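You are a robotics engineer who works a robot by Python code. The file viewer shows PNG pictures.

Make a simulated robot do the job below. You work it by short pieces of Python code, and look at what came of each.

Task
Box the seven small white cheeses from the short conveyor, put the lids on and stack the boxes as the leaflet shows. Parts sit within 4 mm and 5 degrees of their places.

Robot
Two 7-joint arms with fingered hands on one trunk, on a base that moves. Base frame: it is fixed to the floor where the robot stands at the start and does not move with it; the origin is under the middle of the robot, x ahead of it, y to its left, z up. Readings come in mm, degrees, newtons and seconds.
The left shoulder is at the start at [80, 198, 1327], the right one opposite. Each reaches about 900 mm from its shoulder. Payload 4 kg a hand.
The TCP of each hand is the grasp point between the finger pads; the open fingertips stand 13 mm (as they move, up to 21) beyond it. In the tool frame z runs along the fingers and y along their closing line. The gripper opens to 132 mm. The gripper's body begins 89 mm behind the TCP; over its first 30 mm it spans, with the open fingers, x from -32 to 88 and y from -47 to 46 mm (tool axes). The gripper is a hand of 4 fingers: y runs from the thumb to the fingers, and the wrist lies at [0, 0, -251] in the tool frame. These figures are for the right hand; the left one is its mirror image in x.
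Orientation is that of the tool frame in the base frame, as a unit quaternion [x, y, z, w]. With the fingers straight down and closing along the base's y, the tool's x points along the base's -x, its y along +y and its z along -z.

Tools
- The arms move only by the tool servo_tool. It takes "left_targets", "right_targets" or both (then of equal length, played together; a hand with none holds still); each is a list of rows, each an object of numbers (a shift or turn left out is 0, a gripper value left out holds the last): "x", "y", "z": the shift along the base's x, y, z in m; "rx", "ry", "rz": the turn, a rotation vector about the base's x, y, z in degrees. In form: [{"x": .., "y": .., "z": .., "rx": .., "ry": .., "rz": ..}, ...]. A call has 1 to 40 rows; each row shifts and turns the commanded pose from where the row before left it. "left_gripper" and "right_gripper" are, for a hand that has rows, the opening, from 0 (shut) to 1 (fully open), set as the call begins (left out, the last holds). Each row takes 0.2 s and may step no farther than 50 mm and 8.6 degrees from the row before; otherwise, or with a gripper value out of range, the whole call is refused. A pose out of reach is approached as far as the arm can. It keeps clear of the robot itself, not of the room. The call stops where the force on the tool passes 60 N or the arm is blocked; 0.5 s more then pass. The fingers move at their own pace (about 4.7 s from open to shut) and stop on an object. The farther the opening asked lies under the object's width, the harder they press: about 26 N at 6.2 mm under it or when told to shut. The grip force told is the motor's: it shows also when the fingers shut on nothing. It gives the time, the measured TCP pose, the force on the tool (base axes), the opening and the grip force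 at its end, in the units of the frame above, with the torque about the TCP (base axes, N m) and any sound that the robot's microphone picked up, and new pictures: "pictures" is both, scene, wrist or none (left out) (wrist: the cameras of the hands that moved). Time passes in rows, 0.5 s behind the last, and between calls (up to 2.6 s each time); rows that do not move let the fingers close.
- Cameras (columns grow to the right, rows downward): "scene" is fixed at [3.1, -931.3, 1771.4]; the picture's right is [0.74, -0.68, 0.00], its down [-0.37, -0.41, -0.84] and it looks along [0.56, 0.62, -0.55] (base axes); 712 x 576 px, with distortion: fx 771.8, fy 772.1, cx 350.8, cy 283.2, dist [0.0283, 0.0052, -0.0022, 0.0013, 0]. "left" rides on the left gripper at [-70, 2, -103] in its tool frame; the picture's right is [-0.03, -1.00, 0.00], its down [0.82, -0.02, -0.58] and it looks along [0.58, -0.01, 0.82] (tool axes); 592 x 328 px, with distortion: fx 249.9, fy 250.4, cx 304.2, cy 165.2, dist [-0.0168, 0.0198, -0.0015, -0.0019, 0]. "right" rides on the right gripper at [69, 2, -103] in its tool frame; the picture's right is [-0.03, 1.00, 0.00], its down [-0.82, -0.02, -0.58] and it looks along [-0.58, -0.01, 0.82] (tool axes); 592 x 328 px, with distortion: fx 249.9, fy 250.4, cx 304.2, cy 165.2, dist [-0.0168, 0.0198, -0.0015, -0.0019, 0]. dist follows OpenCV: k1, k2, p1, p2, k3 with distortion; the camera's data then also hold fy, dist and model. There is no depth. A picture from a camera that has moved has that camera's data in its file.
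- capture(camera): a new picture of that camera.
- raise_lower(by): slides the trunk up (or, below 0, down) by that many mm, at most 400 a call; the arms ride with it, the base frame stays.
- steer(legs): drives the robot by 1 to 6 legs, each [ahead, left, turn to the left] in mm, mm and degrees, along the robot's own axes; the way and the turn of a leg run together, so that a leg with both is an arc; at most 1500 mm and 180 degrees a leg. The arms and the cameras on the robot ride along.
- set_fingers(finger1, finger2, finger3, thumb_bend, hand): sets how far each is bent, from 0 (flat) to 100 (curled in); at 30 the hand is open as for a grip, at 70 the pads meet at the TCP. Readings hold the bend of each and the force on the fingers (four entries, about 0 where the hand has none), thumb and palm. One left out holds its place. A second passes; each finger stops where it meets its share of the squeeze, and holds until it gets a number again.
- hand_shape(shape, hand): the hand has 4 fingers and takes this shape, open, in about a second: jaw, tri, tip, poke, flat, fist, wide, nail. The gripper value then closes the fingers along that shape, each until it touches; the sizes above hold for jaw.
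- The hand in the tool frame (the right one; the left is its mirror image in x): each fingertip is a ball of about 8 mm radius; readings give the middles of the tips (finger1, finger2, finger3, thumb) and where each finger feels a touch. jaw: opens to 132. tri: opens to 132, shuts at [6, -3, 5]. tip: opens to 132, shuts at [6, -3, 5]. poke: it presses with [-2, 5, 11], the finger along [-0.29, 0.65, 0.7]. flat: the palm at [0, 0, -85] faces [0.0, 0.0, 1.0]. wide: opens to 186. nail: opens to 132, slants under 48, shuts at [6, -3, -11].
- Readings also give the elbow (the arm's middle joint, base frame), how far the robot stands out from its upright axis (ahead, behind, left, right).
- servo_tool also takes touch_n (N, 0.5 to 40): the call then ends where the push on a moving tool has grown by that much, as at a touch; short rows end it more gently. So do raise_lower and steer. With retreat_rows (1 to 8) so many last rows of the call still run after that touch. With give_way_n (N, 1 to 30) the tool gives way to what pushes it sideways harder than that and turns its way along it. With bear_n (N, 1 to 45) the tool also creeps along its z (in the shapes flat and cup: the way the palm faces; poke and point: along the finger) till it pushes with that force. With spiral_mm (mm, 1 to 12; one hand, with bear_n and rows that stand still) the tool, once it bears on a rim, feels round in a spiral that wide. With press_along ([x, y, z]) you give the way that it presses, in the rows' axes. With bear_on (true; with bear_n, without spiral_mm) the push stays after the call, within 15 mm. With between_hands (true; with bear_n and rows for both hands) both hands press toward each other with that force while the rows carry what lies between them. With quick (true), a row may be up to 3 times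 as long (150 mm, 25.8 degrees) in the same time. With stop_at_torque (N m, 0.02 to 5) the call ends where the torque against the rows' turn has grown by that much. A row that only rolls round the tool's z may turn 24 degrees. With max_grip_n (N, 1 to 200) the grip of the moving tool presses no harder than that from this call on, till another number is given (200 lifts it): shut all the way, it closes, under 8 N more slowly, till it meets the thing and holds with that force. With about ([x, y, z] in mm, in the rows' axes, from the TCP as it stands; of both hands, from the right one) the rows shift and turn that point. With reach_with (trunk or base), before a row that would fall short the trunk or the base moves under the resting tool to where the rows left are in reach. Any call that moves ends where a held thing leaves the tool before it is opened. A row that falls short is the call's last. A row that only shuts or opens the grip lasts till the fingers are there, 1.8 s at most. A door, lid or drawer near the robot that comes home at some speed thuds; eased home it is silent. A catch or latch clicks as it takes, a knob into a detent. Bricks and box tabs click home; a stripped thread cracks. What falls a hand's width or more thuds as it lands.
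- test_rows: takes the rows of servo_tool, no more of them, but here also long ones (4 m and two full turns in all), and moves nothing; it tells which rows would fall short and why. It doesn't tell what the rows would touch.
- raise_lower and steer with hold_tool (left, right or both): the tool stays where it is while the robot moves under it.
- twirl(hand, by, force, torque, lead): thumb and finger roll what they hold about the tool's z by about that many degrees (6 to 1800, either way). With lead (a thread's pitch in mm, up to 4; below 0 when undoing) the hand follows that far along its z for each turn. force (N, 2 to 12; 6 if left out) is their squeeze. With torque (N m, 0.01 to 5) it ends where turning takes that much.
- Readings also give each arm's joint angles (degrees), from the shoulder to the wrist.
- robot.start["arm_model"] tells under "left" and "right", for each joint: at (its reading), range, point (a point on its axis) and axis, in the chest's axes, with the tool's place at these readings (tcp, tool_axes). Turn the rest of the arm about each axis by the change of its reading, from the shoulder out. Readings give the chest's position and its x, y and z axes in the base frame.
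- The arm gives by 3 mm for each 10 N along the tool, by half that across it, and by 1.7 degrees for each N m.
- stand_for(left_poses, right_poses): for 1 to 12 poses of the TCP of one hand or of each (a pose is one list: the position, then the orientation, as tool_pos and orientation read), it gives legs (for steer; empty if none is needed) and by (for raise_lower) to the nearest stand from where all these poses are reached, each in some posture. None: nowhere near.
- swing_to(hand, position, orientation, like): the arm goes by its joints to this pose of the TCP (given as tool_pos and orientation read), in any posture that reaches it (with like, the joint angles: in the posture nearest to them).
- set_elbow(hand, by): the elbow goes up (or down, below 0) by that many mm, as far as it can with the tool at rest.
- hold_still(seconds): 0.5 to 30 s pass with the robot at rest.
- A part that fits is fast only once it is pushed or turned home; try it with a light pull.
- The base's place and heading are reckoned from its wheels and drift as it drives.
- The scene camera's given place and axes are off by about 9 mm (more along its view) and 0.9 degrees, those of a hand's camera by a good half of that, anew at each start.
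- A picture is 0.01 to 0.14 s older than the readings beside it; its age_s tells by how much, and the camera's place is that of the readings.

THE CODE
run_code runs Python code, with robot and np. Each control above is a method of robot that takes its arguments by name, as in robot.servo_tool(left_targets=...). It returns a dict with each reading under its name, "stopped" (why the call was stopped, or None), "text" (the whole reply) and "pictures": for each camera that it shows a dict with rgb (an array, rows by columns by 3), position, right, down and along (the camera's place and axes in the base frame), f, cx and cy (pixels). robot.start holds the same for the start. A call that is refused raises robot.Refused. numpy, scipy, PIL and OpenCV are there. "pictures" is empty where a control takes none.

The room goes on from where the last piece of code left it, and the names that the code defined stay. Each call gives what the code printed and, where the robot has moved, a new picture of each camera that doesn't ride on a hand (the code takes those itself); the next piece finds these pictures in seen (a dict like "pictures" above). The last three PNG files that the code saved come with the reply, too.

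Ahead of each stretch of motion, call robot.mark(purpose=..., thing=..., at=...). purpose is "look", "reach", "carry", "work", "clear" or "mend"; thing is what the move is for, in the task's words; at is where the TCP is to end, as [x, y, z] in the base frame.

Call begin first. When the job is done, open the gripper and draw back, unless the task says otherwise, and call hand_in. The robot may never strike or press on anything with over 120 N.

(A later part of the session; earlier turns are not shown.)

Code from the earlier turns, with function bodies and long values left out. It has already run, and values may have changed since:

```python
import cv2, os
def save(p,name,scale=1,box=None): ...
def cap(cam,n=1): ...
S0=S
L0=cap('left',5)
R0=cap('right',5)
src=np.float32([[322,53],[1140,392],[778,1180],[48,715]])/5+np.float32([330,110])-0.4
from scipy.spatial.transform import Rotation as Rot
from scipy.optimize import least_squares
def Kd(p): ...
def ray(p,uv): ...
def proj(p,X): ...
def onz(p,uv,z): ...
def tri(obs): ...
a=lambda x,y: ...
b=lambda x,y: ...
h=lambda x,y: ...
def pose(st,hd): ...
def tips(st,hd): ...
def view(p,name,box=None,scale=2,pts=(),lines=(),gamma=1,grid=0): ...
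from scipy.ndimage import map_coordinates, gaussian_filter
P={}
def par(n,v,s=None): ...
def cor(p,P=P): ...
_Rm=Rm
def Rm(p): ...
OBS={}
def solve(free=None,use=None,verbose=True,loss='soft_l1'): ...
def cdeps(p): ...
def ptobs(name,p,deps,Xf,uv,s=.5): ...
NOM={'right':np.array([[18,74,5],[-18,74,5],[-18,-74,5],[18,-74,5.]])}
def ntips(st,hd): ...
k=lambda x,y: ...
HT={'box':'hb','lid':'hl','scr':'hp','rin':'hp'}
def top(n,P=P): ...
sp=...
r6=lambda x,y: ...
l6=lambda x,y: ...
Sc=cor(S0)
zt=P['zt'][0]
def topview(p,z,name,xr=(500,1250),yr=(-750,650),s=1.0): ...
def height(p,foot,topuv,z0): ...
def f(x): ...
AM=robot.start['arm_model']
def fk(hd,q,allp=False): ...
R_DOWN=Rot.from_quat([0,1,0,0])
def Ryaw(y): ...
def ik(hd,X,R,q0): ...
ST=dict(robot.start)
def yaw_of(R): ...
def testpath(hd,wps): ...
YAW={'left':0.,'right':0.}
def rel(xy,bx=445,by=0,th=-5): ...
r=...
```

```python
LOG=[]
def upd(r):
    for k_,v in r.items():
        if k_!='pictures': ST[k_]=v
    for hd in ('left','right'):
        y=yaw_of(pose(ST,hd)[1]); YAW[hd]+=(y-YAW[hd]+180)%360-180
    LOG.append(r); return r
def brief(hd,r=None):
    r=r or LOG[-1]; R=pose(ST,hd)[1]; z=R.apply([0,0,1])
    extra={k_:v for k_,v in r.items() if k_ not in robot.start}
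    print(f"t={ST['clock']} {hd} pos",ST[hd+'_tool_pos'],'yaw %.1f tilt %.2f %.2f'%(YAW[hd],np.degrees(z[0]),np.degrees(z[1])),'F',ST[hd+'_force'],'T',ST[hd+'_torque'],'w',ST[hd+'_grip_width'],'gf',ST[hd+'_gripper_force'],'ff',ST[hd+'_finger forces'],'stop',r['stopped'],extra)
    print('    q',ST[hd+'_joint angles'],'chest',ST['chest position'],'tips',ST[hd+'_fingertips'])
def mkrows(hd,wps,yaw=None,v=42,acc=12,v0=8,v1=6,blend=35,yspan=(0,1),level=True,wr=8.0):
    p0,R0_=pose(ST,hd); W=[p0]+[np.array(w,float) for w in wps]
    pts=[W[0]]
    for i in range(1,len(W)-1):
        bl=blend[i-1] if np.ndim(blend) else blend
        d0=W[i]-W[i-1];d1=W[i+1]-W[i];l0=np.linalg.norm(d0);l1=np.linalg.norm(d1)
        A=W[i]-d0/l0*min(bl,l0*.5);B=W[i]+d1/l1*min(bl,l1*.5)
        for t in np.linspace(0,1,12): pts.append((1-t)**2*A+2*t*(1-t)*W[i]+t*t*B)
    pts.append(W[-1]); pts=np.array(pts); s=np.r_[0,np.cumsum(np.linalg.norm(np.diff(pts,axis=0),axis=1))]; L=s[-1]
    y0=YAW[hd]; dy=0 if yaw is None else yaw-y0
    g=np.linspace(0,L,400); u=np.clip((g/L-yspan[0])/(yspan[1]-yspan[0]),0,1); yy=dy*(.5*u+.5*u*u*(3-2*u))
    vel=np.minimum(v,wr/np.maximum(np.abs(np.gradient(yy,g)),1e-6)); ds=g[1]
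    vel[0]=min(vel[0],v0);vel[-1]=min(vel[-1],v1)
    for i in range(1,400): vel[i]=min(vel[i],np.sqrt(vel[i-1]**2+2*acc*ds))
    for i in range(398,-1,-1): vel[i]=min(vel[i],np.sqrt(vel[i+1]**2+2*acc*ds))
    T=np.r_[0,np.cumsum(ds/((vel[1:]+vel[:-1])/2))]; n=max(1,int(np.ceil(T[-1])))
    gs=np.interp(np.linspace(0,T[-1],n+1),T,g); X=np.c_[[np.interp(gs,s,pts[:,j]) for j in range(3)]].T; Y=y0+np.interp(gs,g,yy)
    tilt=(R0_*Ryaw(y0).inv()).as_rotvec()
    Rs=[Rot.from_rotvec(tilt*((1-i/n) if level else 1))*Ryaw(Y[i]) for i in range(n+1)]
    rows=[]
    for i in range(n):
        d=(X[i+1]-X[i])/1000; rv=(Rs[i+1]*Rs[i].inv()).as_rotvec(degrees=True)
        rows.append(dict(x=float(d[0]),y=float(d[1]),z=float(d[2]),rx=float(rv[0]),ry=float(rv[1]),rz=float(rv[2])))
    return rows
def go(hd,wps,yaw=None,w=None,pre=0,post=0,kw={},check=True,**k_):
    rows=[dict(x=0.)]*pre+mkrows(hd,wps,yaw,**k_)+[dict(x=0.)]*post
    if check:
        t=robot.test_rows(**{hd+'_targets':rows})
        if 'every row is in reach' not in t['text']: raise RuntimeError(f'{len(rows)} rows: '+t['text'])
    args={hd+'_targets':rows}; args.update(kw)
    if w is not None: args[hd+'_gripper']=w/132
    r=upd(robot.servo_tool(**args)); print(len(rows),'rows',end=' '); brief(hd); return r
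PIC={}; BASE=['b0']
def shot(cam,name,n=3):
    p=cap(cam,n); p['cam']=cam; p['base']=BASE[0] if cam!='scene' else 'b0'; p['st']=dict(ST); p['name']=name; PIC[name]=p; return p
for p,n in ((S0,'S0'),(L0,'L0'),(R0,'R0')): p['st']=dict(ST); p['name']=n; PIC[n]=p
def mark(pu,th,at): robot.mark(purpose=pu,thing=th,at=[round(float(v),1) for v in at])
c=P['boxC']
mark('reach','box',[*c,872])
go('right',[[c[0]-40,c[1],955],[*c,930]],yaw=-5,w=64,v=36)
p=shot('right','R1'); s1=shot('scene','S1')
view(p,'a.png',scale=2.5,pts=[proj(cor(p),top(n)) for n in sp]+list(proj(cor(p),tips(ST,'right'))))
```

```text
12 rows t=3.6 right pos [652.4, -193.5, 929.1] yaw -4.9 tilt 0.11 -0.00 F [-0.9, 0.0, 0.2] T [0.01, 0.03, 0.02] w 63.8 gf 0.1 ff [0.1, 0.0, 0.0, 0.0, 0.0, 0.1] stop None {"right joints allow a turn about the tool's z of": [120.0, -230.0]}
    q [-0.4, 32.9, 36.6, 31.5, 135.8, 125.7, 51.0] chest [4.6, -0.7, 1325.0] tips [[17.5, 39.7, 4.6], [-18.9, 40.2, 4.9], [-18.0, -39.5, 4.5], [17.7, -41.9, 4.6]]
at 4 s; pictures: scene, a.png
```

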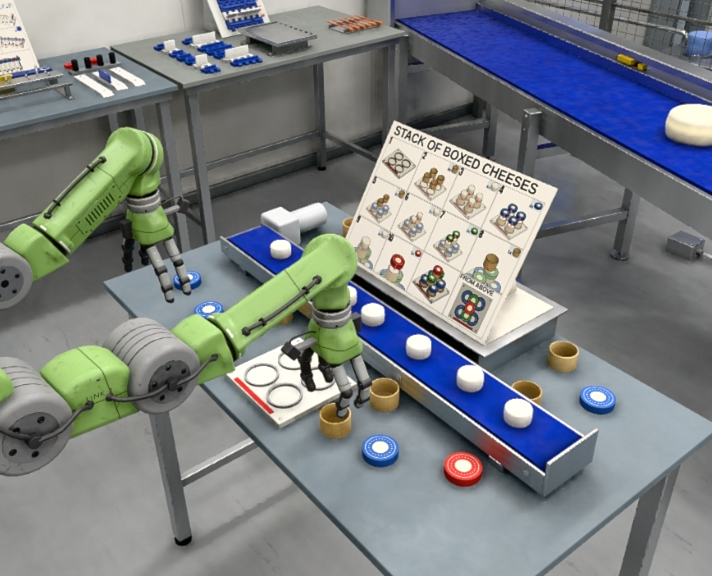

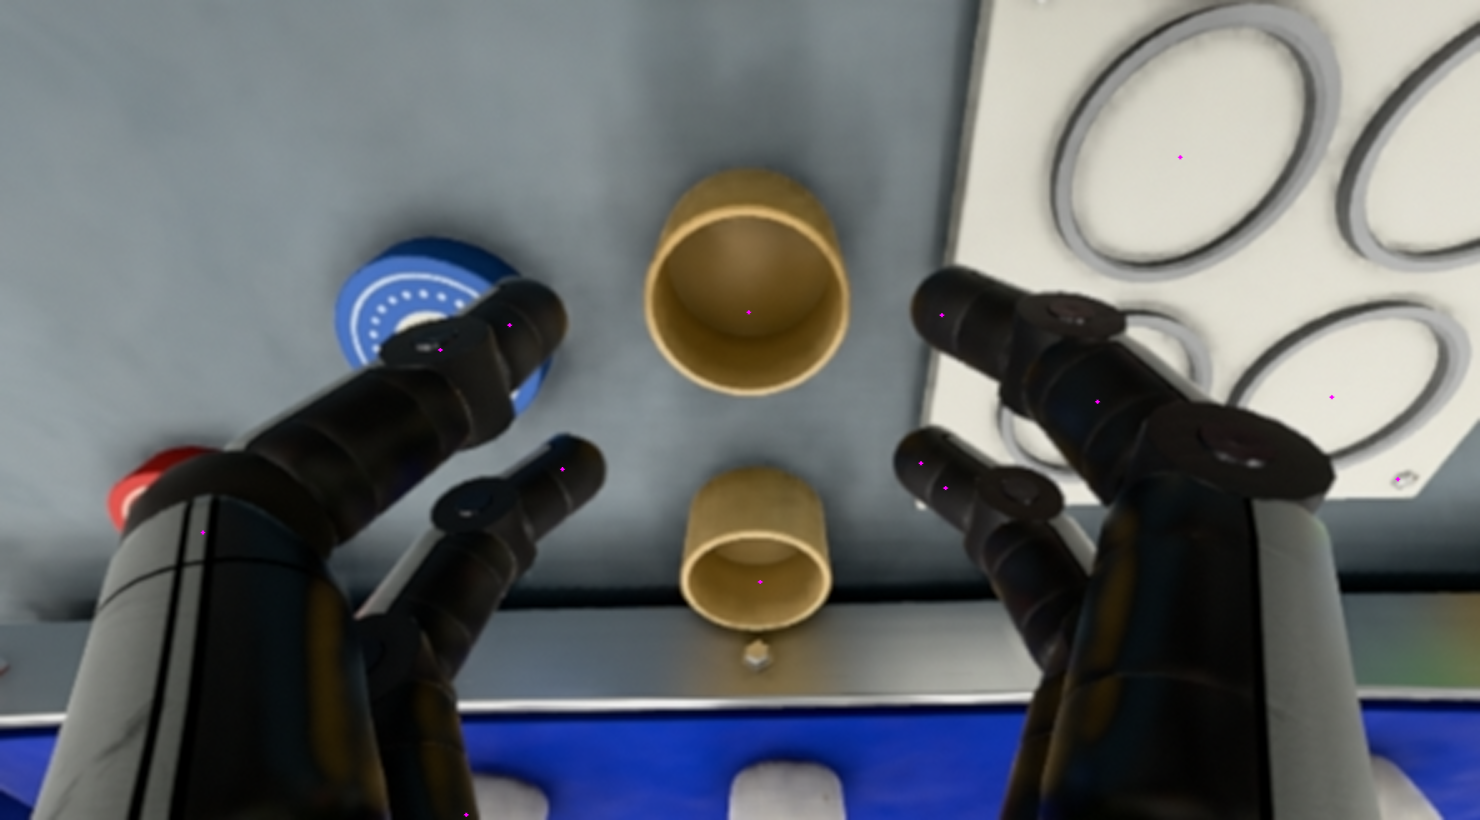

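```python
par('rb',26,3);par('rbi',24,3);par('rl',29.5,3);par('rw',13,3);par('ri',29,3);par('ro',33,3);par('hr',3,2);par('rc',22,3);par('hc',30,8);par('rt',8,.5)
def chan(p,kind):
    key='_'+kind
    if key not in p:
        A=np.float32(p['rgb']); s_=A.sum(2)+15
        C={'lum':lambda:A@np.float32([.3,.59,.11])/255,'yel':lambda:(A[...,0]-A[...,2])/s_*2,'sat':lambda:(A.max(2)-A.min(2))/(A.max(2)+10),'red':lambda:A[...,0]/255,'min':lambda:A.min(2)/255,'max':lambda:A.max(2)/255}[kind]()
        p[key]=gaussian_filter(C,.5)
    return p[key]
def fingerpts(st,hd):
    # rough finger centre lines in the tool frame (tip, two knuckles, root)
    out=[]
    for t in np.array(st[hd+'_fingertips']):
        sg=np.sign(t[1]); y=abs(t[1])
        out.append(np.array([t,[t[0],sg*np.interp(y,FY[0],FY[1]),-13],[t[0],sg*np.interp(y,FY[0],FY[2]),-43],[t[0],sg*36,-92]]))
    return out
FY=[[8,40,74],[19,47,74],[32,54,68]]
def fmask(p):
    if p['cam']=='scene': return np.zeros(p['rgb'].shape[:2],np.uint8)
    if '_fm' not in p:
        q=cor(dict(p,base=None)); pos,R=pose(p['st'],p['cam']); m=np.zeros(p['rgb'].shape[:2],np.uint8)
        vv,uu=np.mgrid[:m.shape[0],:m.shape[1]]; rr=ray(q,np.c_[uu.ravel(),vv.ravel()])
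        for F in fingerpts(p['st'],p['cam']):
            for i,(ra,rb_) in enumerate(((9.5,12.5),(12.5,14),(14,14))):
                for t in np.linspace(0,1,6):
                    X=pos+R.apply(F[i]*(1-t)+F[i+1]*t)-q['position']; d=np.linalg.norm(X)
                    m|=((rr@X/d)>np.sqrt(1-((ra*(1-t)+rb_*t)/d)**2)).reshape(m.shape).astype(np.uint8)
        p['_fm']=m
    return p['_fm']
EDG={}
def edgeobs(name,p,deps,Xf,Nout,kind,sign,sr=4,thr=.025,keep=None,sig=.35,mask=True,neff=10,dark=None):
    """Xf(P,dt)-> model points; Nout 3-D outward dirs"""
    q=cor(p); X=Xf(P,0); uv=proj(q,X); t=proj(q,Xf(P,.01))-uv; n=np.c_[-t[:,1],t[:,0]]; n/=np.linalg.norm(n,axis=1)[:,None]
    n*=np.sign(((proj(q,X+Nout*.1)-uv)*n).sum(1))[:,None]
    s_=np.arange(-sr-1,sr+1.01,.25); G=uv[:,None]+n[:,None]*s_[None,:,None]
    prof=map_coordinates(chan(p,kind),[G[...,1],G[...,0]],order=3,mode='nearest'); g=sign*(prof[:,4:]-prof[:,:-4]); sg=s_[2:-2]
    j=(g*np.exp(-.5*(sg/(sr*1.2))**2)).argmax(1); I=np.arange(len(j))
    for _ in range(4):
        j=np.clip(j,1,len(sg)-2); j=j+(g[I,j+1]>g[I,j])-(g[I,j-1]>g[I,j]).astype(int)
    ok=(j>0)&(j<len(sg)-1); j=np.clip(j,1,len(sg)-2)
    den=g[I,j-1]-2*g[I,j]+g[I,j+1]; off=sg[j]+.25*np.clip(.5*(g[I,j-1]-g[I,j+1])/np.minimum(den,-1e-9),-1,1)
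    E=uv+n*off[:,None]; Hh,Ww=p['rgb'].shape[:2]
    ok&=(g[I,j]>thr)&(uv[:,0]>3)&(uv[:,0]<Ww-4)&(uv[:,1]>3)&(uv[:,1]<Hh-4)&((X-q['position'])@q['along']>20)
    if keep is not None: ok&=keep
    if mask:
        for o in (-1.5,1.5): ok&=map_coordinates(fmask(p),[(E+n*o)[:,1],(E+n*o)[:,0]],order=0,mode='nearest')==0
    if dark is not None: ok&=dark(E,n)
    key=p['name']+':'+name; OBS.pop(key,None); EDG.pop(key,None)
    if ok.sum()<4: return 0
    E=E[ok];n=n[ok]; w=min(1,np.sqrt(neff/ok.sum()))
    def res(P):
        r=((proj(cor(p,P),Xf(P,0)[ok])-E)*n).sum(1)/sig
        return w*np.sign(r)*np.sqrt(4*np.log1p(r*r/4))
    OBS[key]=(cdeps(p)+list(deps),res); EDG[key]=(E,Xf,ok); return ok.sum()
TH=np.linspace(0,2*np.pi,72,endpoint=False); RAD=np.c_[np.cos(TH),np.sin(TH),0*TH]
def circ(cf,rf): return lambda P,dt: cf(P)+rf(P)*np.c_[np.cos(TH+dt),np.sin(TH+dt),0*TH]
def facing(p,c,r):
    d=cor(p)['position']-(c+r*RAD); d[:,2]=0; return (d*RAD).sum(1)/np.linalg.norm(d,axis=1)
ZB={}  # name -> (deps, fn) of the bottom height
def zb(n,P=P): return ZB[n][1](P) if n in ZB else (P['zc'][0]-P['hc'][0] if n[:3]=='che' else P['zt'][0])
def zdeps(n): return list(ZB[n][0]) if n in ZB else (['zc','hc'] if n[:3]=='che' else ['zt'])
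HT['che']='hc'
def bot(n,P=P): return np.r_[P[n][:2],zb(n,P)]
def top(n,P=P): return np.r_[P[n][:2],zb(n,P)+P[HT[n[:3]]][0]+(P['hr'][0]/2 if n[:3]=='rin' else 0)]
def addobj(p,n,sr=4,bottom=True,keep=True,parts='oibw'):
    k_=n[:3]; d=[n,HT[k_]]+zdeps(n); T=lambda P:top(n,P); B=lambda P:bot(n,P); c=0
    if k_=='box':
        f=facing(p,T(P),P['rb'][0])
        if 'o' in parts: c+=edgeobs(n+'.o',p,d+['rb'],circ(T,lambda P:P['rb'][0]),RAD,'yel',-1,sr,keep=(f<-.1)&keep)
        if 'i' in parts: c+=edgeobs(n+'.i',p,d+['rbi'],circ(T,lambda P:P['rbi'][0]),RAD,'red',1,sr,keep=keep&(f>-2))
        if bottom: c+=edgeobs(n+'.b',p,d+['rb'],circ(B,lambda P:P['rb'][0]),RAD,'yel',-1,sr,keep=(f>.15)&keep,sig=.5)
    if k_=='lid':
        f=facing(p,T(P),P['rl'][0])
        if 'o' in parts: c+=edgeobs(n+'.o',p,d+['rl'],circ(T,lambda P:P['rl'][0]),RAD,'sat',-1,sr,keep=(f<-.1)&keep,thr=.05)
        if 'w' in parts: c+=edgeobs(n+'.w',p,d+['rw'],circ(T,lambda P:P['rw'][0]),RAD,'min',-1,sr,thr=.08,keep=keep&(f>-2))
        if bottom: c+=edgeobs(n+'.b',p,d+['rl'],circ(B,lambda P:P['rl'][0]),RAD,'sat',-1,sr,keep=(f>.15)&keep,sig=.5,thr=.05)
    if k_=='che':
        f=facing(p,T(P),P['rc'][0])
        if 'o' in parts: c+=edgeobs(n+'.o',p,d+['rc'],circ(T,lambda P:P['rc'][0]),RAD,'red',-1,sr,keep=(f<-.1)&keep,thr=.08)
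        if bottom: c+=edgeobs(n+'.b',p,d+['rc'],circ(B,lambda P:P['rc'][0]),RAD,'red',-1,sr,keep=(f>.1)&keep,thr=.08)
    if k_=='rin':
        d=d+['hr']; f=facing(p,T(P),31); hi=lambda P:T(P)+[0,0,P['hr'][0]/2]; lo=lambda P:T(P)-[0,0,P['hr'][0]/2]
        c+=edgeobs(n+'.of',p,d+['ro'],circ(hi,lambda P:P['ro'][0]),RAD,'lum',1,sr,keep=(f<0)&keep)
        c+=edgeobs(n+'.on',p,d+['ro'],circ(lo,lambda P:P['ro'][0]),RAD,'lum',1,sr,keep=(f>.2)&keep)
        if 'i' in parts:
            c+=edgeobs(n+'.if',p,d+['ri'],circ(lo,lambda P:P['ri'][0]),RAD,'lum',-1,sr,keep=(f<-.2)&keep)
            c+=edgeobs(n+'.in',p,d+['ri'],circ(hi,lambda P:P['ri'][0]),RAD,'lum',-1,sr,keep=(f>0)&keep)
    return c
def addtips(p,sr=4,nom=None):
    hd=p['cam']; pos,R=pose(p['st'],hd); p2=dict(p,base=None); q=cor(p2)
    for i,t in enumerate(np.array(p['st'][hd+'_fingertips']) if nom is None else nom):
        t=t.copy(); t[0]=NOM[hd][i][0]; nm=f"tip{p['name']}_{i}"; par(nm,t,[.25,.4,.35])
        C=pos+R.apply(t); v=C-q['position']; d=np.linalg.norm(v); v/=d
        F=fingerpts(p['st'],hd)[i]; e=R.apply(F[0]-F[1]); e-=v*(e@v); e/=np.linalg.norm(e); e2=np.cross(v,e); th=np.radians(np.linspace(-65,65,20))
        dirs=lambda dt,e=e,e2=e2,th=th:np.outer(np.cos(th+dt),e)+np.outer(np.sin(th+dt),e2)
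        edgeobs(f'tip{i}',p2,[nm,'rt'],lambda P,dt,nm=nm,dirs=dirs:pos+R.apply(P[nm])+P['rt'][0]*dirs(dt),dirs(0),'lum',1,sr,mask=False,thr=.04,neff=6)
def show(p,name,box=None,scale=2.5,gamma=1):
    pts=[];ls=[]
    for k_,(E,Xf,ok) in EDG.items():
        if k_.startswith(p['name']+':') and k_ in OBS:
            pts+=list(E); uv=proj(cor(dict(p,base=None) if ':tip' in k_ else p),Xf(P,0))
            ls+=[uv[i:i+2] for i in range(len(ok)-1) if ok[i] and ok[i+1]]
    return view(p,name,box,scale,pts,ls,gamma)
R1=PIC['R1']
ptobs('R1_scrFL',R1,['scrFL','zt','hp'],lambda P:top('scrFL',P),k(1403,480),.7)
near=['boxA','boxB','boxC','boxD','boxF','lidB2','lidB3','lidB4','lidG1','lidR']; rings=['rinNL','rinNR','rinFL','rinFR']
for it,sr in enumerate((6,3,2)):
    for n in ['boxC','boxD','lidB3','lidR']+rings: addobj(R1,n,sr)
    for n in ['boxC','lidB3','lidR']: addobj(R0,n,min(sr,2),parts='ob')
    for n in ['boxA','rinNL']: addobj(L0,n,sr)
    for n in near: addobj(S0,n,min(sr,2),parts='ob')
    addtips(R1,sr);addtips(R0,sr,NOM['right']);addtips(L0,sr,NOM['left'])
    OBS.pop('L_boxA',None)
    res=solve(verbose=[n for n in P if n[:3] not in('tip','che')] if it==2 else False)
print({k_:v for k_,v in res.items() if v>.9})
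show(R1,'a.png');show(L0,'b.png')
q=cor(R1); pos,R=pose(ST,'right')
def intool(p,uv,x):
    q=cor(dict(p,base=None)); pos,R=pose(p['st'],p['cam']); o=R.inv().apply(q['position']-pos); d=R.inv().apply(ray(q,uv)); return o+d*(x-o[0])/d[0]
print('knuckles',[intool(R1,k(*u),28) for u in ((1070,318),(1235,452),(437,342))],[intool(R0,k(*u),28) for u in ((1207,322),(1270,460),(268,346))])
```

```text
b0 [ 0.  0. -0.] +- [0.01 0.01 0.  ]
boxA [615.74 102.24] +- [0.3  0.39]
boxB [788.18 128.2 ] +- [0.6  0.65]
boxC [ 652.   -192.48] +- [0.26 0.24]
boxD [ 757.56 -202.93] +- [0.36 0.27]
boxE [ 929.58 -379.93] +- [1.24 0.99]
boxF [1073.33 -357.76] +- [0.99 0.8 ]
boxG [1135.62  270.79] +- [1.92 2.03]
hb [34.28] +- [0.23]
hl [15.52] +- [0.27]
hp [13.76] +- [0.34]
hr [-0.96] +- [0.17]
left [ 1.78  5.38  5.49  0.27 -0.55 -0.23] +- [0.56 0.64 0.35 0.27 0.18 0.1 ]
lidB1 [727.18 375.18] +- [1.33 1.84]
lidB2 [691.04 240.13] +- [0.64 0.78]
lidB3 [ 664.79 -286.94] +- [0.27 0.33]
lidB4 [1026.03 -461.88] +- [0.95 0.79]
lidG1 [715.24 139.81] +- [0.58 0.67]
lidG2 [1015.86  241.76] +- [1.67 1.84]
lidR [ 731.58 -405.36] +- [0.53 0.49]
rb [24.07] +- [0.09]
rbi [23.94] +- [0.07]
ri [27.3] +- [0.09]
right [ 2.2  -3.09  1.83  0.37 -0.16 -0.27] +- [0.26 0.18 0.35 0.04 0.05 0.05]
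rinFL [713.55 -10.82] +- [0.35 0.4 ]
rinFR [707.74 -85.03] +- [0.34 0.33]
rinNL [639.23  -5.39] +- [0.27 0.38]
rinNR [633.22 -79.28] +- [0.24 0.28]
rl [29.49] +- [0.12]
ro [32.59] +- [0.1]
rt [7.99] +- [0.09]
scene [ 6.23 -0.55 12.11 -0.73 -0.2  -1.02] +- [1.76 2.22 1.54 0.1  0.07 0.06]
scrFL [755.23  28.73] +- [0.85 0.84]
scrFR [ 740.32 -132.45] +- [0.98 0.86]
scrNL [604.34  40.68] +- [0.68 0.87]
scrNR [ 590.86 -119.23] +- [0.8  0.72]
zc [940.] +- [40.]
zt [851.21] +- [0.43]
{'S_tl': 0.97, 'R_t': 0.99, 'S_boxA': 1.18, 'S_boxC': 1.09, 'S_boxD': 0.94, 'S_lidB2': 1.03, 'S_lidR': 1.77, 'S_scrFL': 0.93, 'S_rinNL': 1.42, 'S_rinFL': 1.09, 'R_lidB3': 0.99, 'R_lidR': 1.52, 'R_lidB2': 1.61, 'R1:boxC.b': 1.92, 'R1:lidB3.o': 0.92, 'R1:rinNL.of': 2.28, 'R1:rinNL.in': 1.23, 'R1:rinNR.of': 1.4, 'R1:rinNR.in': 1.33, 'R1:rinFL.of': 1.3, 'R1:rinFL.in': 0.99, 'R1:rinFR.in': 1.36, 'R0:lidR.o': 0.91, 'L0:boxA.b': 1.37, 'L0:rinNL.in': 1.38, 'R1:tip3': 1.5}
knuckles [array([ 28. ,  50.4, -18.6]), array([ 28. ,  55.1, -50. ]), array([ 28. , -42.2, -20.8])] [array([ 28. ,  67. , -19.1]), array([ 28. ,  55.9, -49.3]), array([ 28. , -68.5, -18.9])]
at 4 s; pictures: a.png, b.png
```

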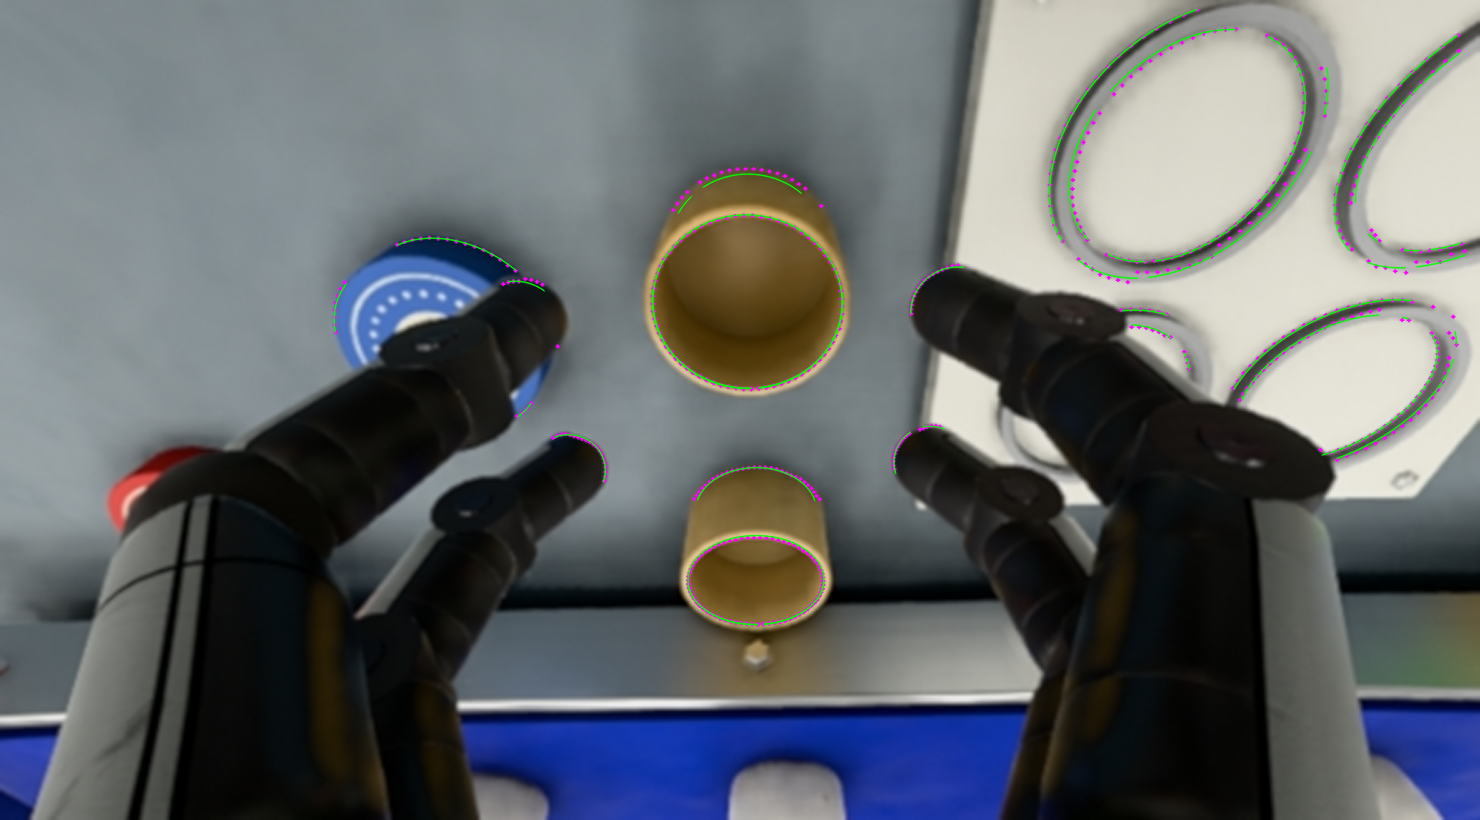

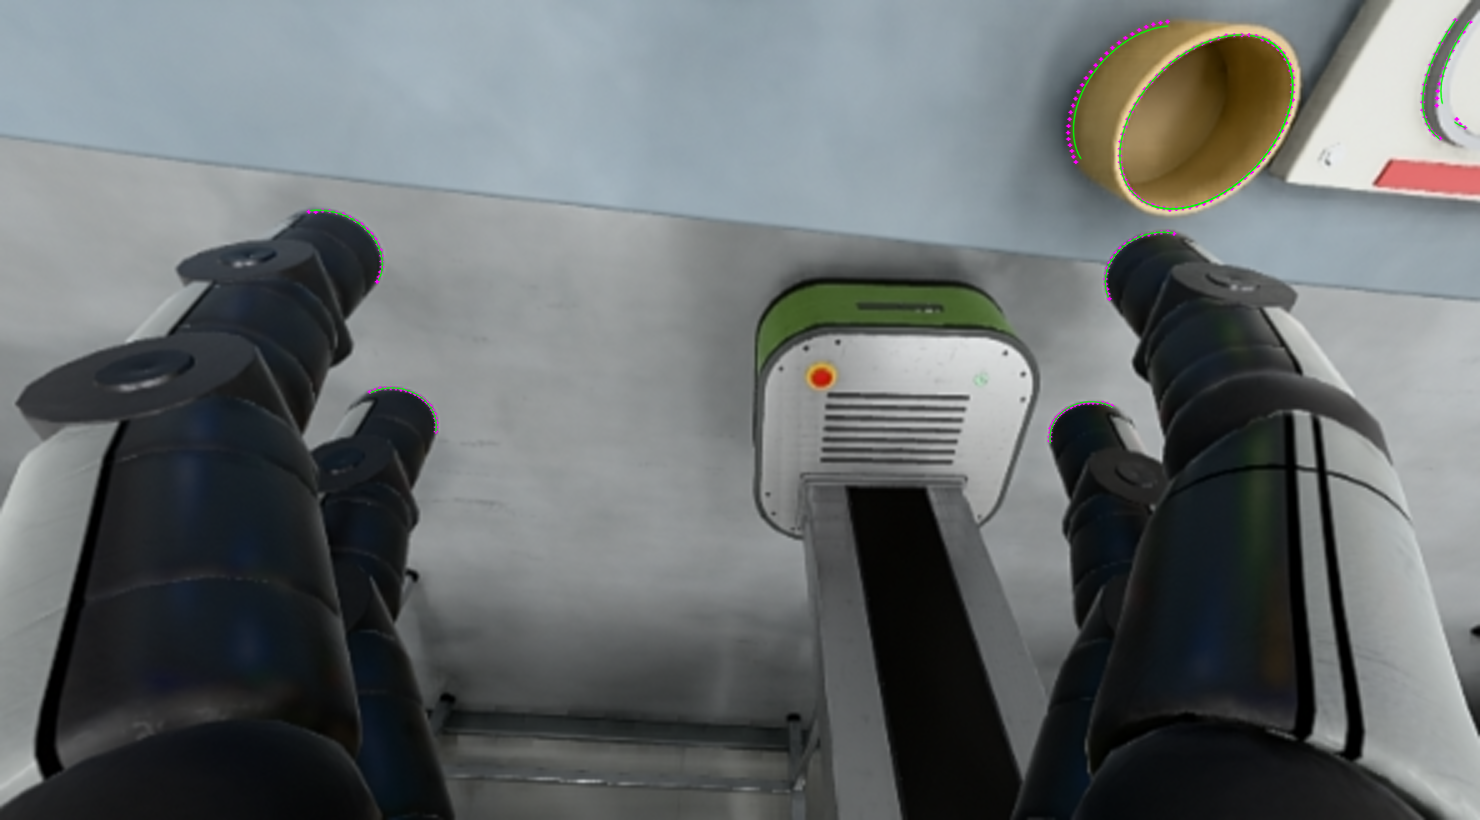

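```python
def chan(p,kind):
    key='__'+kind
    if key not in p:
        A=np.float32(p['rgb'])
        C={'lum':lambda:A@np.float32([.3,.59,.11])/255,'yel':lambda:(A[...,0]-A[...,2])/128,'sat':lambda:(A.max(2)-A.min(2))/128,'red':lambda:A[...,0]/255,'min':lambda:A.min(2)/255,'max':lambda:A.max(2)/255}[kind]()
        p[key]=gaussian_filter(C,.5)
    return p[key]
def fingerpts(st,hd):
    out=[]
    for i,t in enumerate(np.array(st[hd+'_fingertips'])):
        sg=np.sign(t[1]); y=abs(t[1])
        out.append(np.array([t,[t[0],sg*np.interp(y,[8,40,74],[25,50,68] if i<3 else [15,44,68]),-19],[t[0],sg*np.interp(y,[8,40,74],[40,55,57] if i<3 else [30,46,57]),-50],[t[0],sg*36,-92]]))
    return out
for p in PIC.values(): p.pop('_fm',None)
P['rb'][0]=26;P['hr'][0]=4.5;P['hp'][0]=10;P['ro'][0]=33;P['ri'][0]=28
_addobj=addobj
def addobj(p,n,*a_,**k_):
    c=_addobj(p,n,*a_,**k_); OBS.pop(p['name']+':'+n+'.in',None); return c
for n in rings: OBS.pop('S_'+n,None); OBS.pop('R_'+n,None); ptobs('S_'+n,S0,[n,'zt','hp','hr'],lambda P,n=n:top(n,P),sp[n],.6)
for it,sr in enumerate((3,3,2,2)):
    for n in ['boxC','boxD','lidB3','lidR']+rings: addobj(R1,n,sr)
    for n in ['boxC','lidB3','lidR']: addobj(R0,n,min(sr,2),parts='ob')
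    for n in ['boxA','rinNL']: addobj(L0,n,sr)
    for n in near: addobj(S0,n,min(sr,2),parts='ob')
    OBS.pop('R1:tip3',None)
    res=solve(verbose=[n for n in P if n[:3] not in('tip','che')] if it==3 else False)
print({k_:v for k_,v in res.items() if v>.9})
show(R1,'a.png',(230,0,592,260),4);show(S0,'b.png',(180,290,500,500),4.5)
```

```text
b0 [ 0.  0. -0.] +- [0.01 0.01 0.  ]
boxA [616.26 101.99] +- [0.3  0.35]
boxB [788.91 128.69] +- [0.59 0.62]
boxC [ 652.53 -192.58] +- [0.24 0.25]
boxD [ 758.6  -203.03] +- [0.33 0.29]
boxE [ 929.37 -380.59] +- [1.18 0.99]
boxF [1073.87 -358.2 ] +- [0.9  0.79]
boxG [1133.93  267.92] +- [1.88 1.98]
hb [33.] +- [0.2]
hl [13.94] +- [0.26]
hp [11.77] +- [0.32]
hr [4.42] +- [0.19]
left [ 2.34  6.67  5.3  -0.27 -0.32 -0.27] +- [0.54 0.58 0.34 0.25 0.17 0.1 ]
lidB1 [726.81 373.4 ] +- [1.29 1.78]
lidB2 [690.1  237.56] +- [0.6  0.72]
lidB3 [ 664.83 -287.32] +- [0.29 0.32]
lidB4 [1025.27 -462.93] +- [0.85 0.79]
lidG1 [714.14 137.48] +- [0.55 0.61]
lidG2 [1014.96  239.72] +- [1.64 1.8 ]
lidR [ 730.11 -406.1 ] +- [0.36 0.48]
rb [26.15] +- [0.08]
rbi [23.99] +- [0.06]
ri [27.6] +- [0.1]
right [ 3.05 -2.92  2.14  0.32  0.11 -0.06] +- [0.26 0.17 0.34 0.03 0.04 0.04]
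rinFL [713.07 -11.74] +- [0.34 0.37]
rinFR [707.1  -85.71] +- [0.34 0.31]
rinNL [639.07  -5.94] +- [0.26 0.37]
rinNR [633.15 -79.77] +- [0.24 0.28]
rl [29.63] +- [0.14]
ro [32.11] +- [0.09]
rt [7.97] +- [0.09]
scene [ 5.67 -3.   12.52 -0.6  -0.24 -1.03] +- [1.71 2.04 1.49 0.09 0.07 0.05]
scrFL [754.97  28.03] +- [0.81 0.79]
scrFR [ 740.63 -132.66] +- [0.97 0.84]
scrNL [604.71  40.3 ] +- [0.67 0.83]
scrNR [ 591.19 -119.35] +- [0.81 0.74]
zc [940.] +- [40.]
zt [852.09] +- [0.41]
{'R_t': 1.11, 'S_boxA': 1.24, 'S_boxB': 1.47, 'R1:rinFR.of': 1.04}
at 4 s; pictures: a.png, b.png
```

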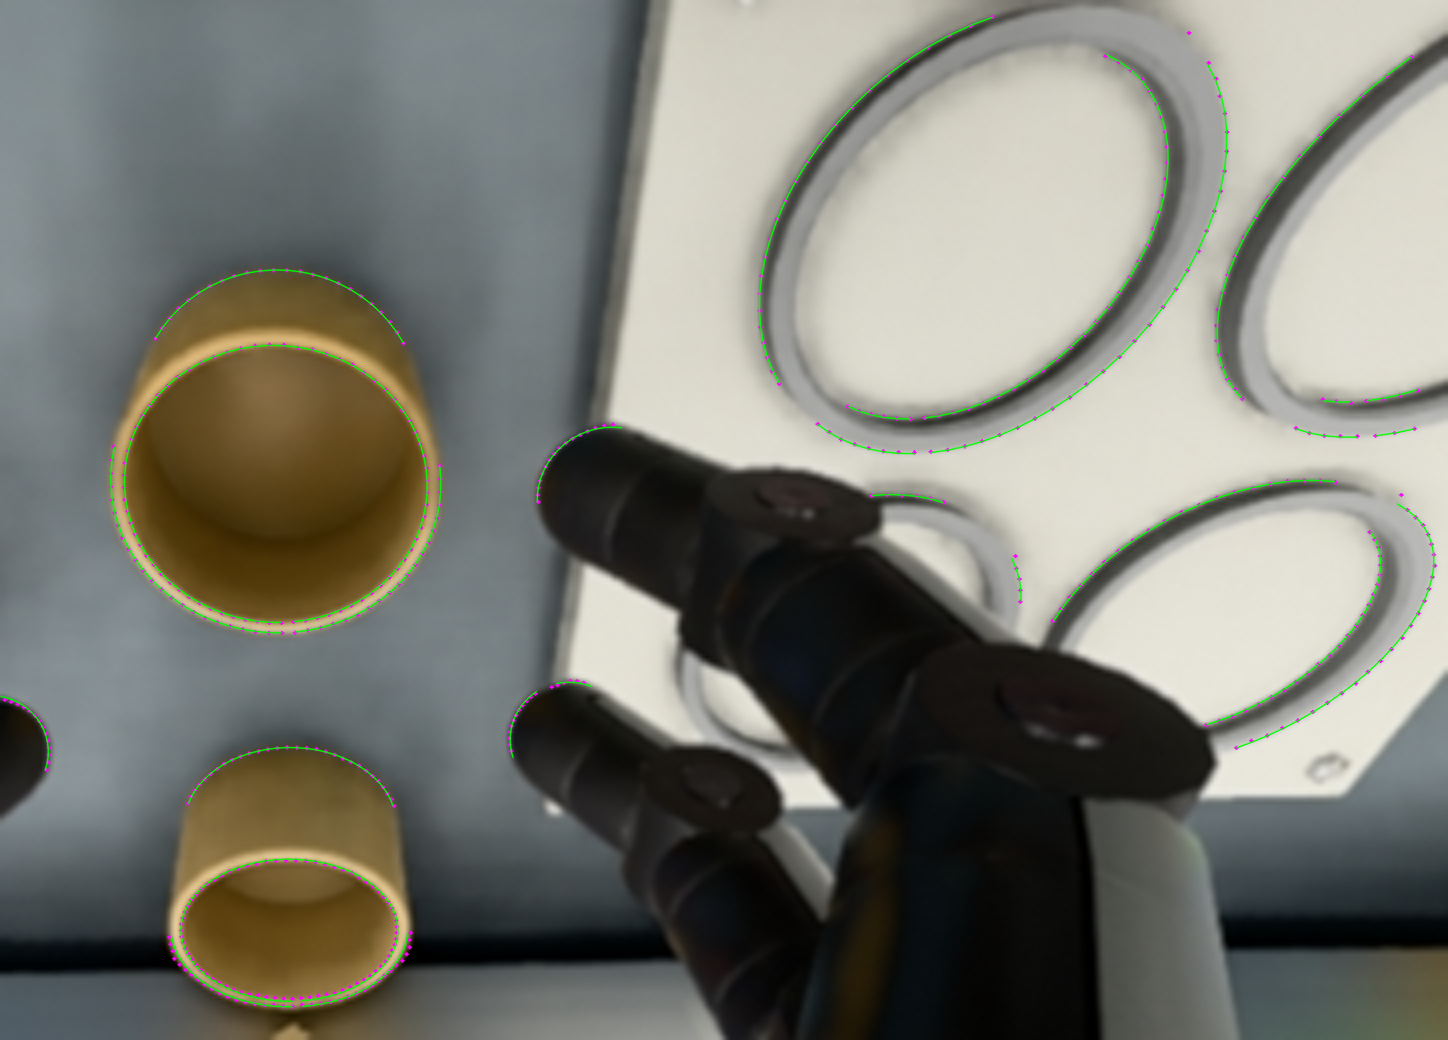

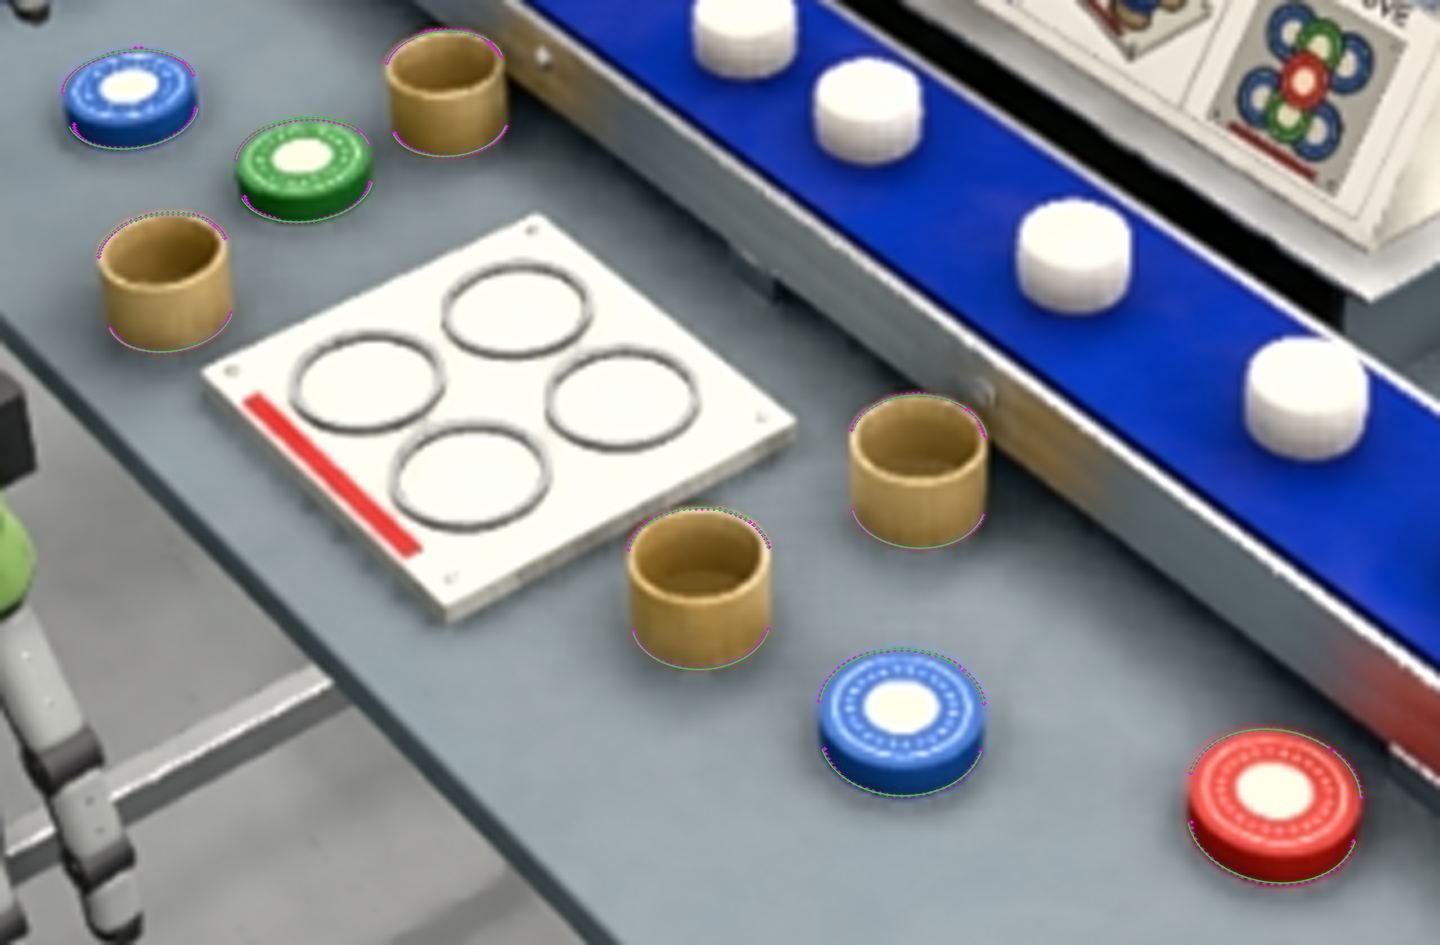

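```python
def grip(hd,f=9,n=1):
    r=upd(robot.servo_tool(**{hd+'_targets':[dict(x=0.)]*n,hd+'_gripper':0.,'max_grip_n':f})); brief(hd); return r
c=P['boxC']
mark('reach','box',[*c,879])
go('right',[[*c,879]],yaw=-5,v=20)
p=shot('right','R2')
grip('right',9)
p=shot('right','R3')
def ring3(c,r): return np.array(c)+r*np.vstack([RAD,RAD[:1]])
save(np.vstack([view(p,None,None,2.2,lines=[proj(cor(p),ring3(top('boxC'),26))]) for p in (PIC['R2'],PIC['R3'])]),'a.png')
```

```text
4 rows t=4.9 right pos [650.7, -192.1, 879.5] yaw -4.9 tilt 0.00 0.00 F [0.5, -0.6, -0.6] T [0.03, -0.04, -0.01] w 63.8 gf 0.1 ff [0.1, 0.1, 0.0, 0.0, 0.0, 0.0] stop None {"right joints allow a turn about the tool's z of": [120.0, -230.0]}
    q [-0.5, 34.0, 28.6, 32.7, 141.0, 116.8, 56.3] chest [4.6, -0.7, 1325.0] tips [[17.5, 39.7, 4.6], [-18.9, 40.2, 4.9], [-18.0, -39.5, 4.5], [17.7, -41.9, 4.6]]
t=6.4 right pos [650.7, -192.1, 879.5] yaw -4.9 tilt 0.00 0.00 F [-0.5, -0.7, 0.2] T [0.04, -0.01, 0.01] w 34.8 gf 8.8 ff [6.8, 7.1, 6.8, 0.0, 7.1, 0.0] stop None {'left_mean force': [0.02, 0.16, 0.02], 'right_mean force': [0.1, 0.08, 0.42], 'right_touch': [[14.8, 20.8, 4.9], [-14.6, 22.0, 5.2], [-14.9, -20.7, 5.2], [15.5, -19.6, 4.7]], "right joints allow a turn about the tool's z of": [120.0, -230.0]}
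    q [-0.5, 33.9, 28.6, 32.7, 141.0, 116.8, 56.3] chest [4.6, -0.7, 1325.0] tips [[18.0, 24.4, 5.1], [-18.1, 25.7, 5.0], [-17.6, -26.2, 5.2], [18.6, -23.6, 5.4]]
at 6 s; pictures: scene, a.png
```

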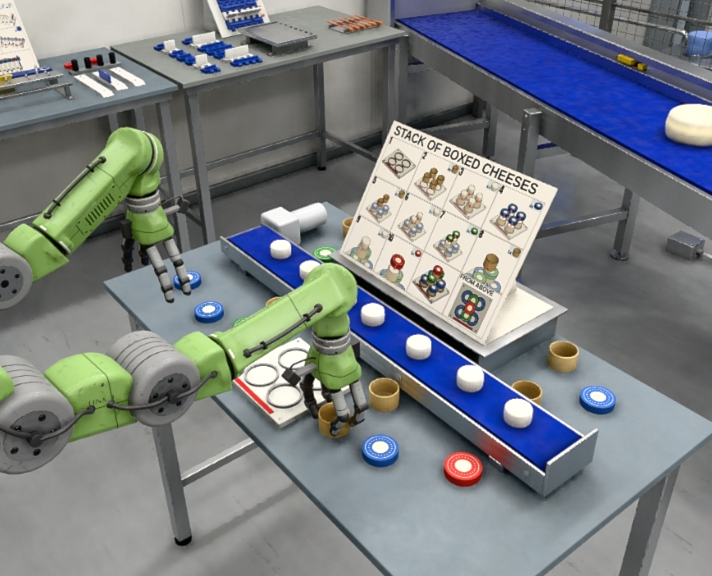

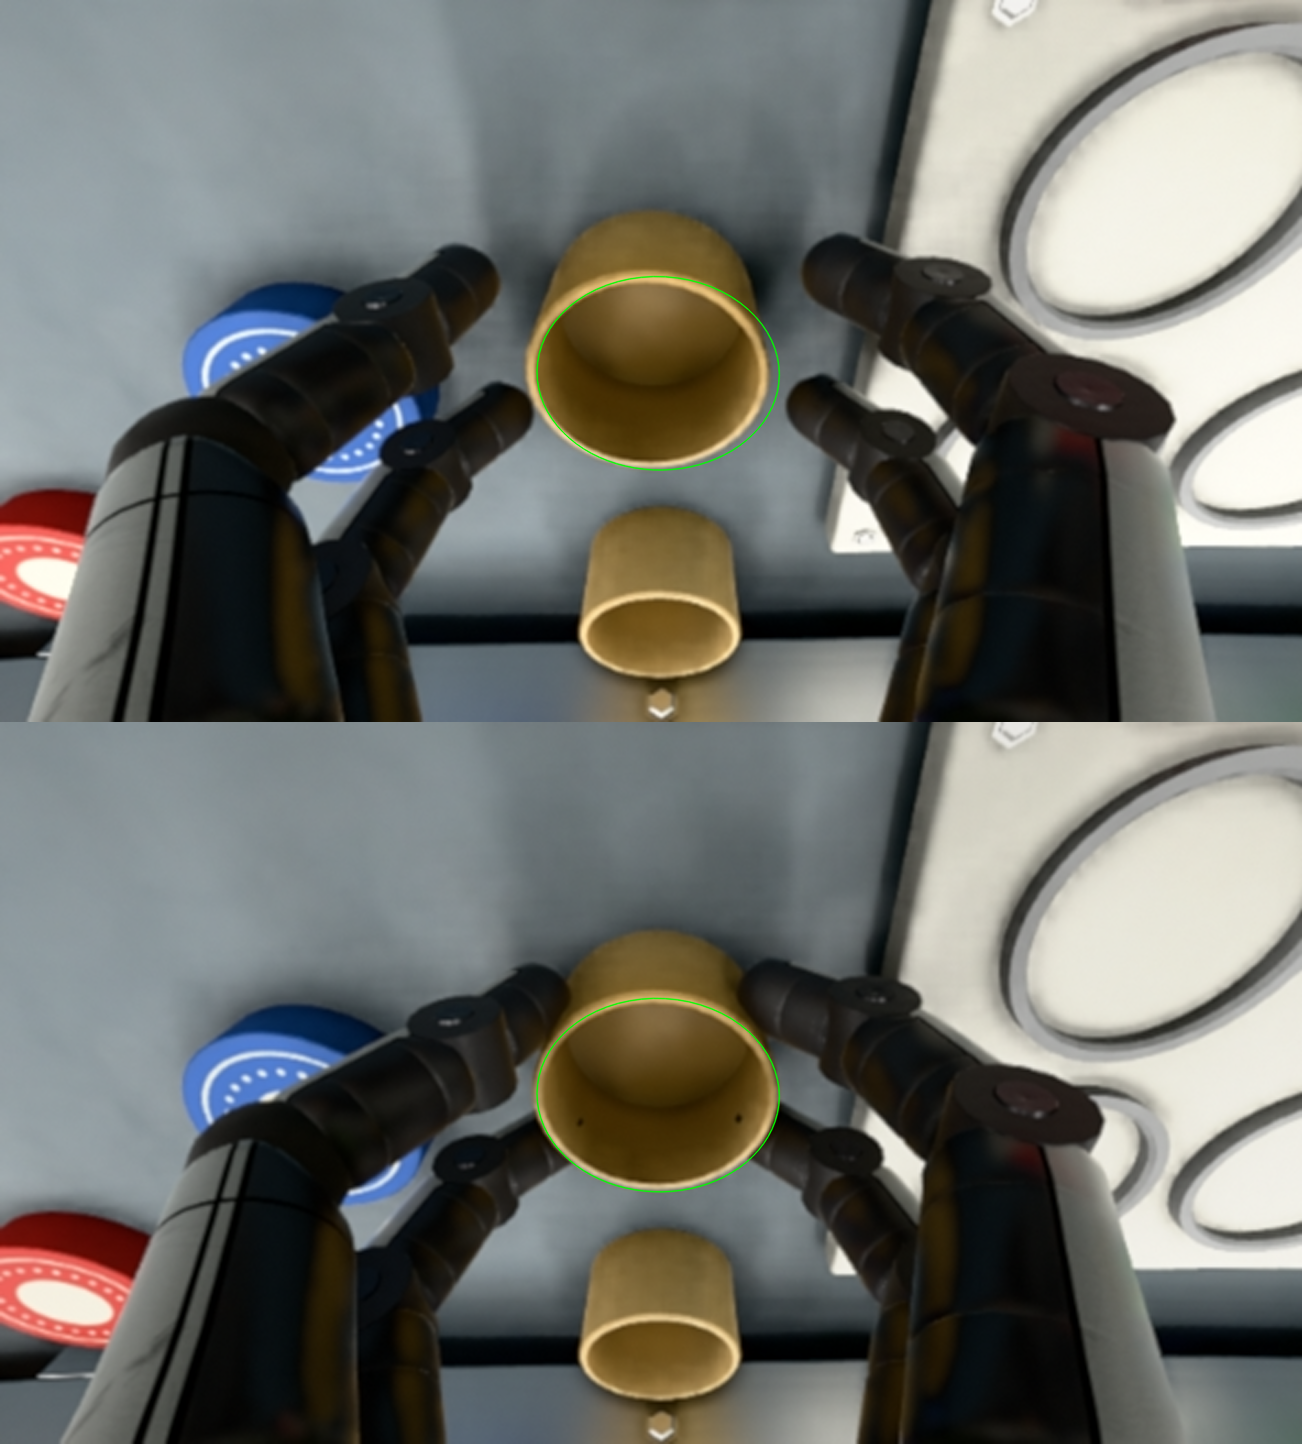

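```python
def rodr(v): return cv2.Rodrigues(np.radians(np.asarray(v,float)))[0]
def cor(p,P=P):
    c=P[p['cam']]
    if 'M' not in p: p['M']=_Rm(p)
    M=p['M']; pos=p['position']+c[:3]@M; M2=rodr(c[3:])@M
    if p.get('base'):
        if p.get('pe'):
            e=P[p['pe']]; t=np.array(p['st'][p['cam']+'_tool_pos']); Re=rodr(e[3:]); pos=Re@(pos-t)+t+e[:3]; M2=M2@Re.T
        if p['base']!='b0':
            d=P[p['base']]; Rz=rodr(d[3:]); o=np.array([700,0,900.]); pos=Rz@(pos-o)+o+d[:3]; M2=M2@Rz.T
    q={k_:p[k_] for k_ in ('f','fy','cx','cy','dist','rgb')}; q.update(position=pos,right=M2[0],down=M2[1],along=M2[2],M=M2); return q
def tpose(p,P=P):
    """true tool pose at a picture"""
    t,R=pose(p['st'],p['cam']); e=P[p['pe']]; t=t+e[:3]; R=rodr(e[3:])@R.as_matrix()
    if p['base']!='b0':
        d=P[p['base']]; Rz=rodr(d[3:]); o=np.array([700,0,900.]); t=Rz@(t-o)+o+d[:3]; R=Rz@R
    return t,R
def cdeps(p): return [p['cam']]+([p['base']] if p.get('base') not in (None,'b0') else [])+([p['pe']] if p.get('base') and p.get('pe') else [])
PESD=[1.2,1.2,1.0,.15,.15,.15]
def shot(cam,name,n=3):
    p=cap(cam,n); p['cam']=cam; p['base']=BASE[0] if cam!='scene' else 'b0'; p['st']=dict(ST); p['name']=name; PIC[name]=p
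    if cam!='scene': p['pe']='pe'+name; par(p['pe'],np.zeros(6),PESD)
    return p
for n in ('L0','R0','R1','R2'): PIC[n]['pe']='pe'+n; par('pe'+n,np.zeros(6),PESD)
R2,R3=PIC['R2'],PIC['R3']; R3['pe']='peR2'
for k_,(d,f) in list(OBS.items()):
    if ':tip' in k_: continue
    for pre,pe in (('R_','peR0'),('R0:','peR0'),('L_','peL0'),('L0:','peL0'),('R1','peR1')):
        if k_.startswith(pre): d.append(pe)
    if 'b0' in d: d.remove('b0')
OBS.pop('R_t');OBS.pop('L_t')
for it,sr in enumerate((7,3,2)):
    for n in ['boxC','boxD','lidB3','lidR','rinNR','rinFL']: addobj(R2,n,sr)
    for n in ['boxD','lidB3','rinFR']: addobj(R3,n,sr)
    solve(['peR2'],verbose=False)
res=solve(verbose=[n for n in P if n[:3] not in('tip','che','lid','scr')])
print({k_:v for k_,v in res.items() if v>.9})
print(R2['position'],pose(ST,'right')[1].inv().apply(R2['position']-pose(ST,'right')[0]),pose(R1['st'],'right')[1].inv().apply(R1['position']-pose(R1['st'],'right')[0]))
print(tpose(R1)[0],tpose(R2)[0])
show(R2,'a.png')
```

```text
boxA [616.45 101.61] +- [0.58 0.72]
boxB [788.99 128.31] +- [0.91 0.93]
boxC [ 652.54 -192.75] +- [0.72 0.66]
boxD [ 758.45 -203.26] +- [0.92 0.7 ]
boxE [ 929.14 -380.93] +- [1.83 1.37]
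boxF [1073.65 -358.62] +- [1.93 1.33]
boxG [1133.79  267.11] +- [2.22 2.29]
hb [33.17] +- [0.14]
hl [14.36] +- [0.18]
hp [11.57] +- [0.3]
hr [4.53] +- [0.13]
left [ 2.75  7.11  5.6  -0.48 -0.21 -0.16] +- [0.78 0.74 0.41 0.33 0.26 0.12]
peL0 [-0.03 -0.35  0.47 -0.05 -0.   -0.04] +- [0.82 0.87 0.78 0.15 0.15 0.14]
peR0 [-0.09  0.39  0.95  0.09  0.02 -0.  ] +- [0.78 0.82 0.87 0.1  0.12 0.1 ]
peR1 [ 0.11  0.09 -0.44 -0.09 -0.13  0.03] +- [0.6  0.68 0.55 0.09 0.11 0.09]
peR2 [ 0.7   2.13  0.39 -0.06  0.08  0.06] +- [0.6  0.68 0.56 0.09 0.11 0.09]
rb [26.11] +- [0.08]
rbi [23.95] +- [0.07]
ri [27.58] +- [0.09]
right [ 3.14 -2.61  2.07  0.21  0.2  -0.08] +- [0.43 0.31 0.5  0.11 0.11 0.09]
rinFL [713.01 -12.45] +- [0.75 0.72]
rinFR [707.18 -85.93] +- [0.74 0.66]
rinNL [639.18  -6.5 ] +- [0.65 0.7 ]
rinNR [633.28 -80.12] +- [0.64 0.65]
rl [29.45] +- [0.13]
ro [32.01] +- [0.1]
rt [7.96] +- [0.09]
rw [13.03] +- [0.12]
scene [ 5.29 -3.18 12.64 -0.58 -0.27 -1.05] +- [2.   2.72 2.8  0.11 0.08 0.08]
zc [940.] +- [40.]
zt [851.91] +- [0.71]
{'S_boxA': 1.15, 'S_boxB': 1.52, 'R_scrFR': 0.96, 'R1:rinFR.of': 1.13, 'R3:rinFR.on': 1.01}
[ 581.1 -185.1  982.5] [  69.9    1.  -103. ] [  69.6    3.3 -104.2]
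[ 652.5 -193.4  928.7] [ 651.4 -190.   879.9]
at 6 s; pictures: a.png
```

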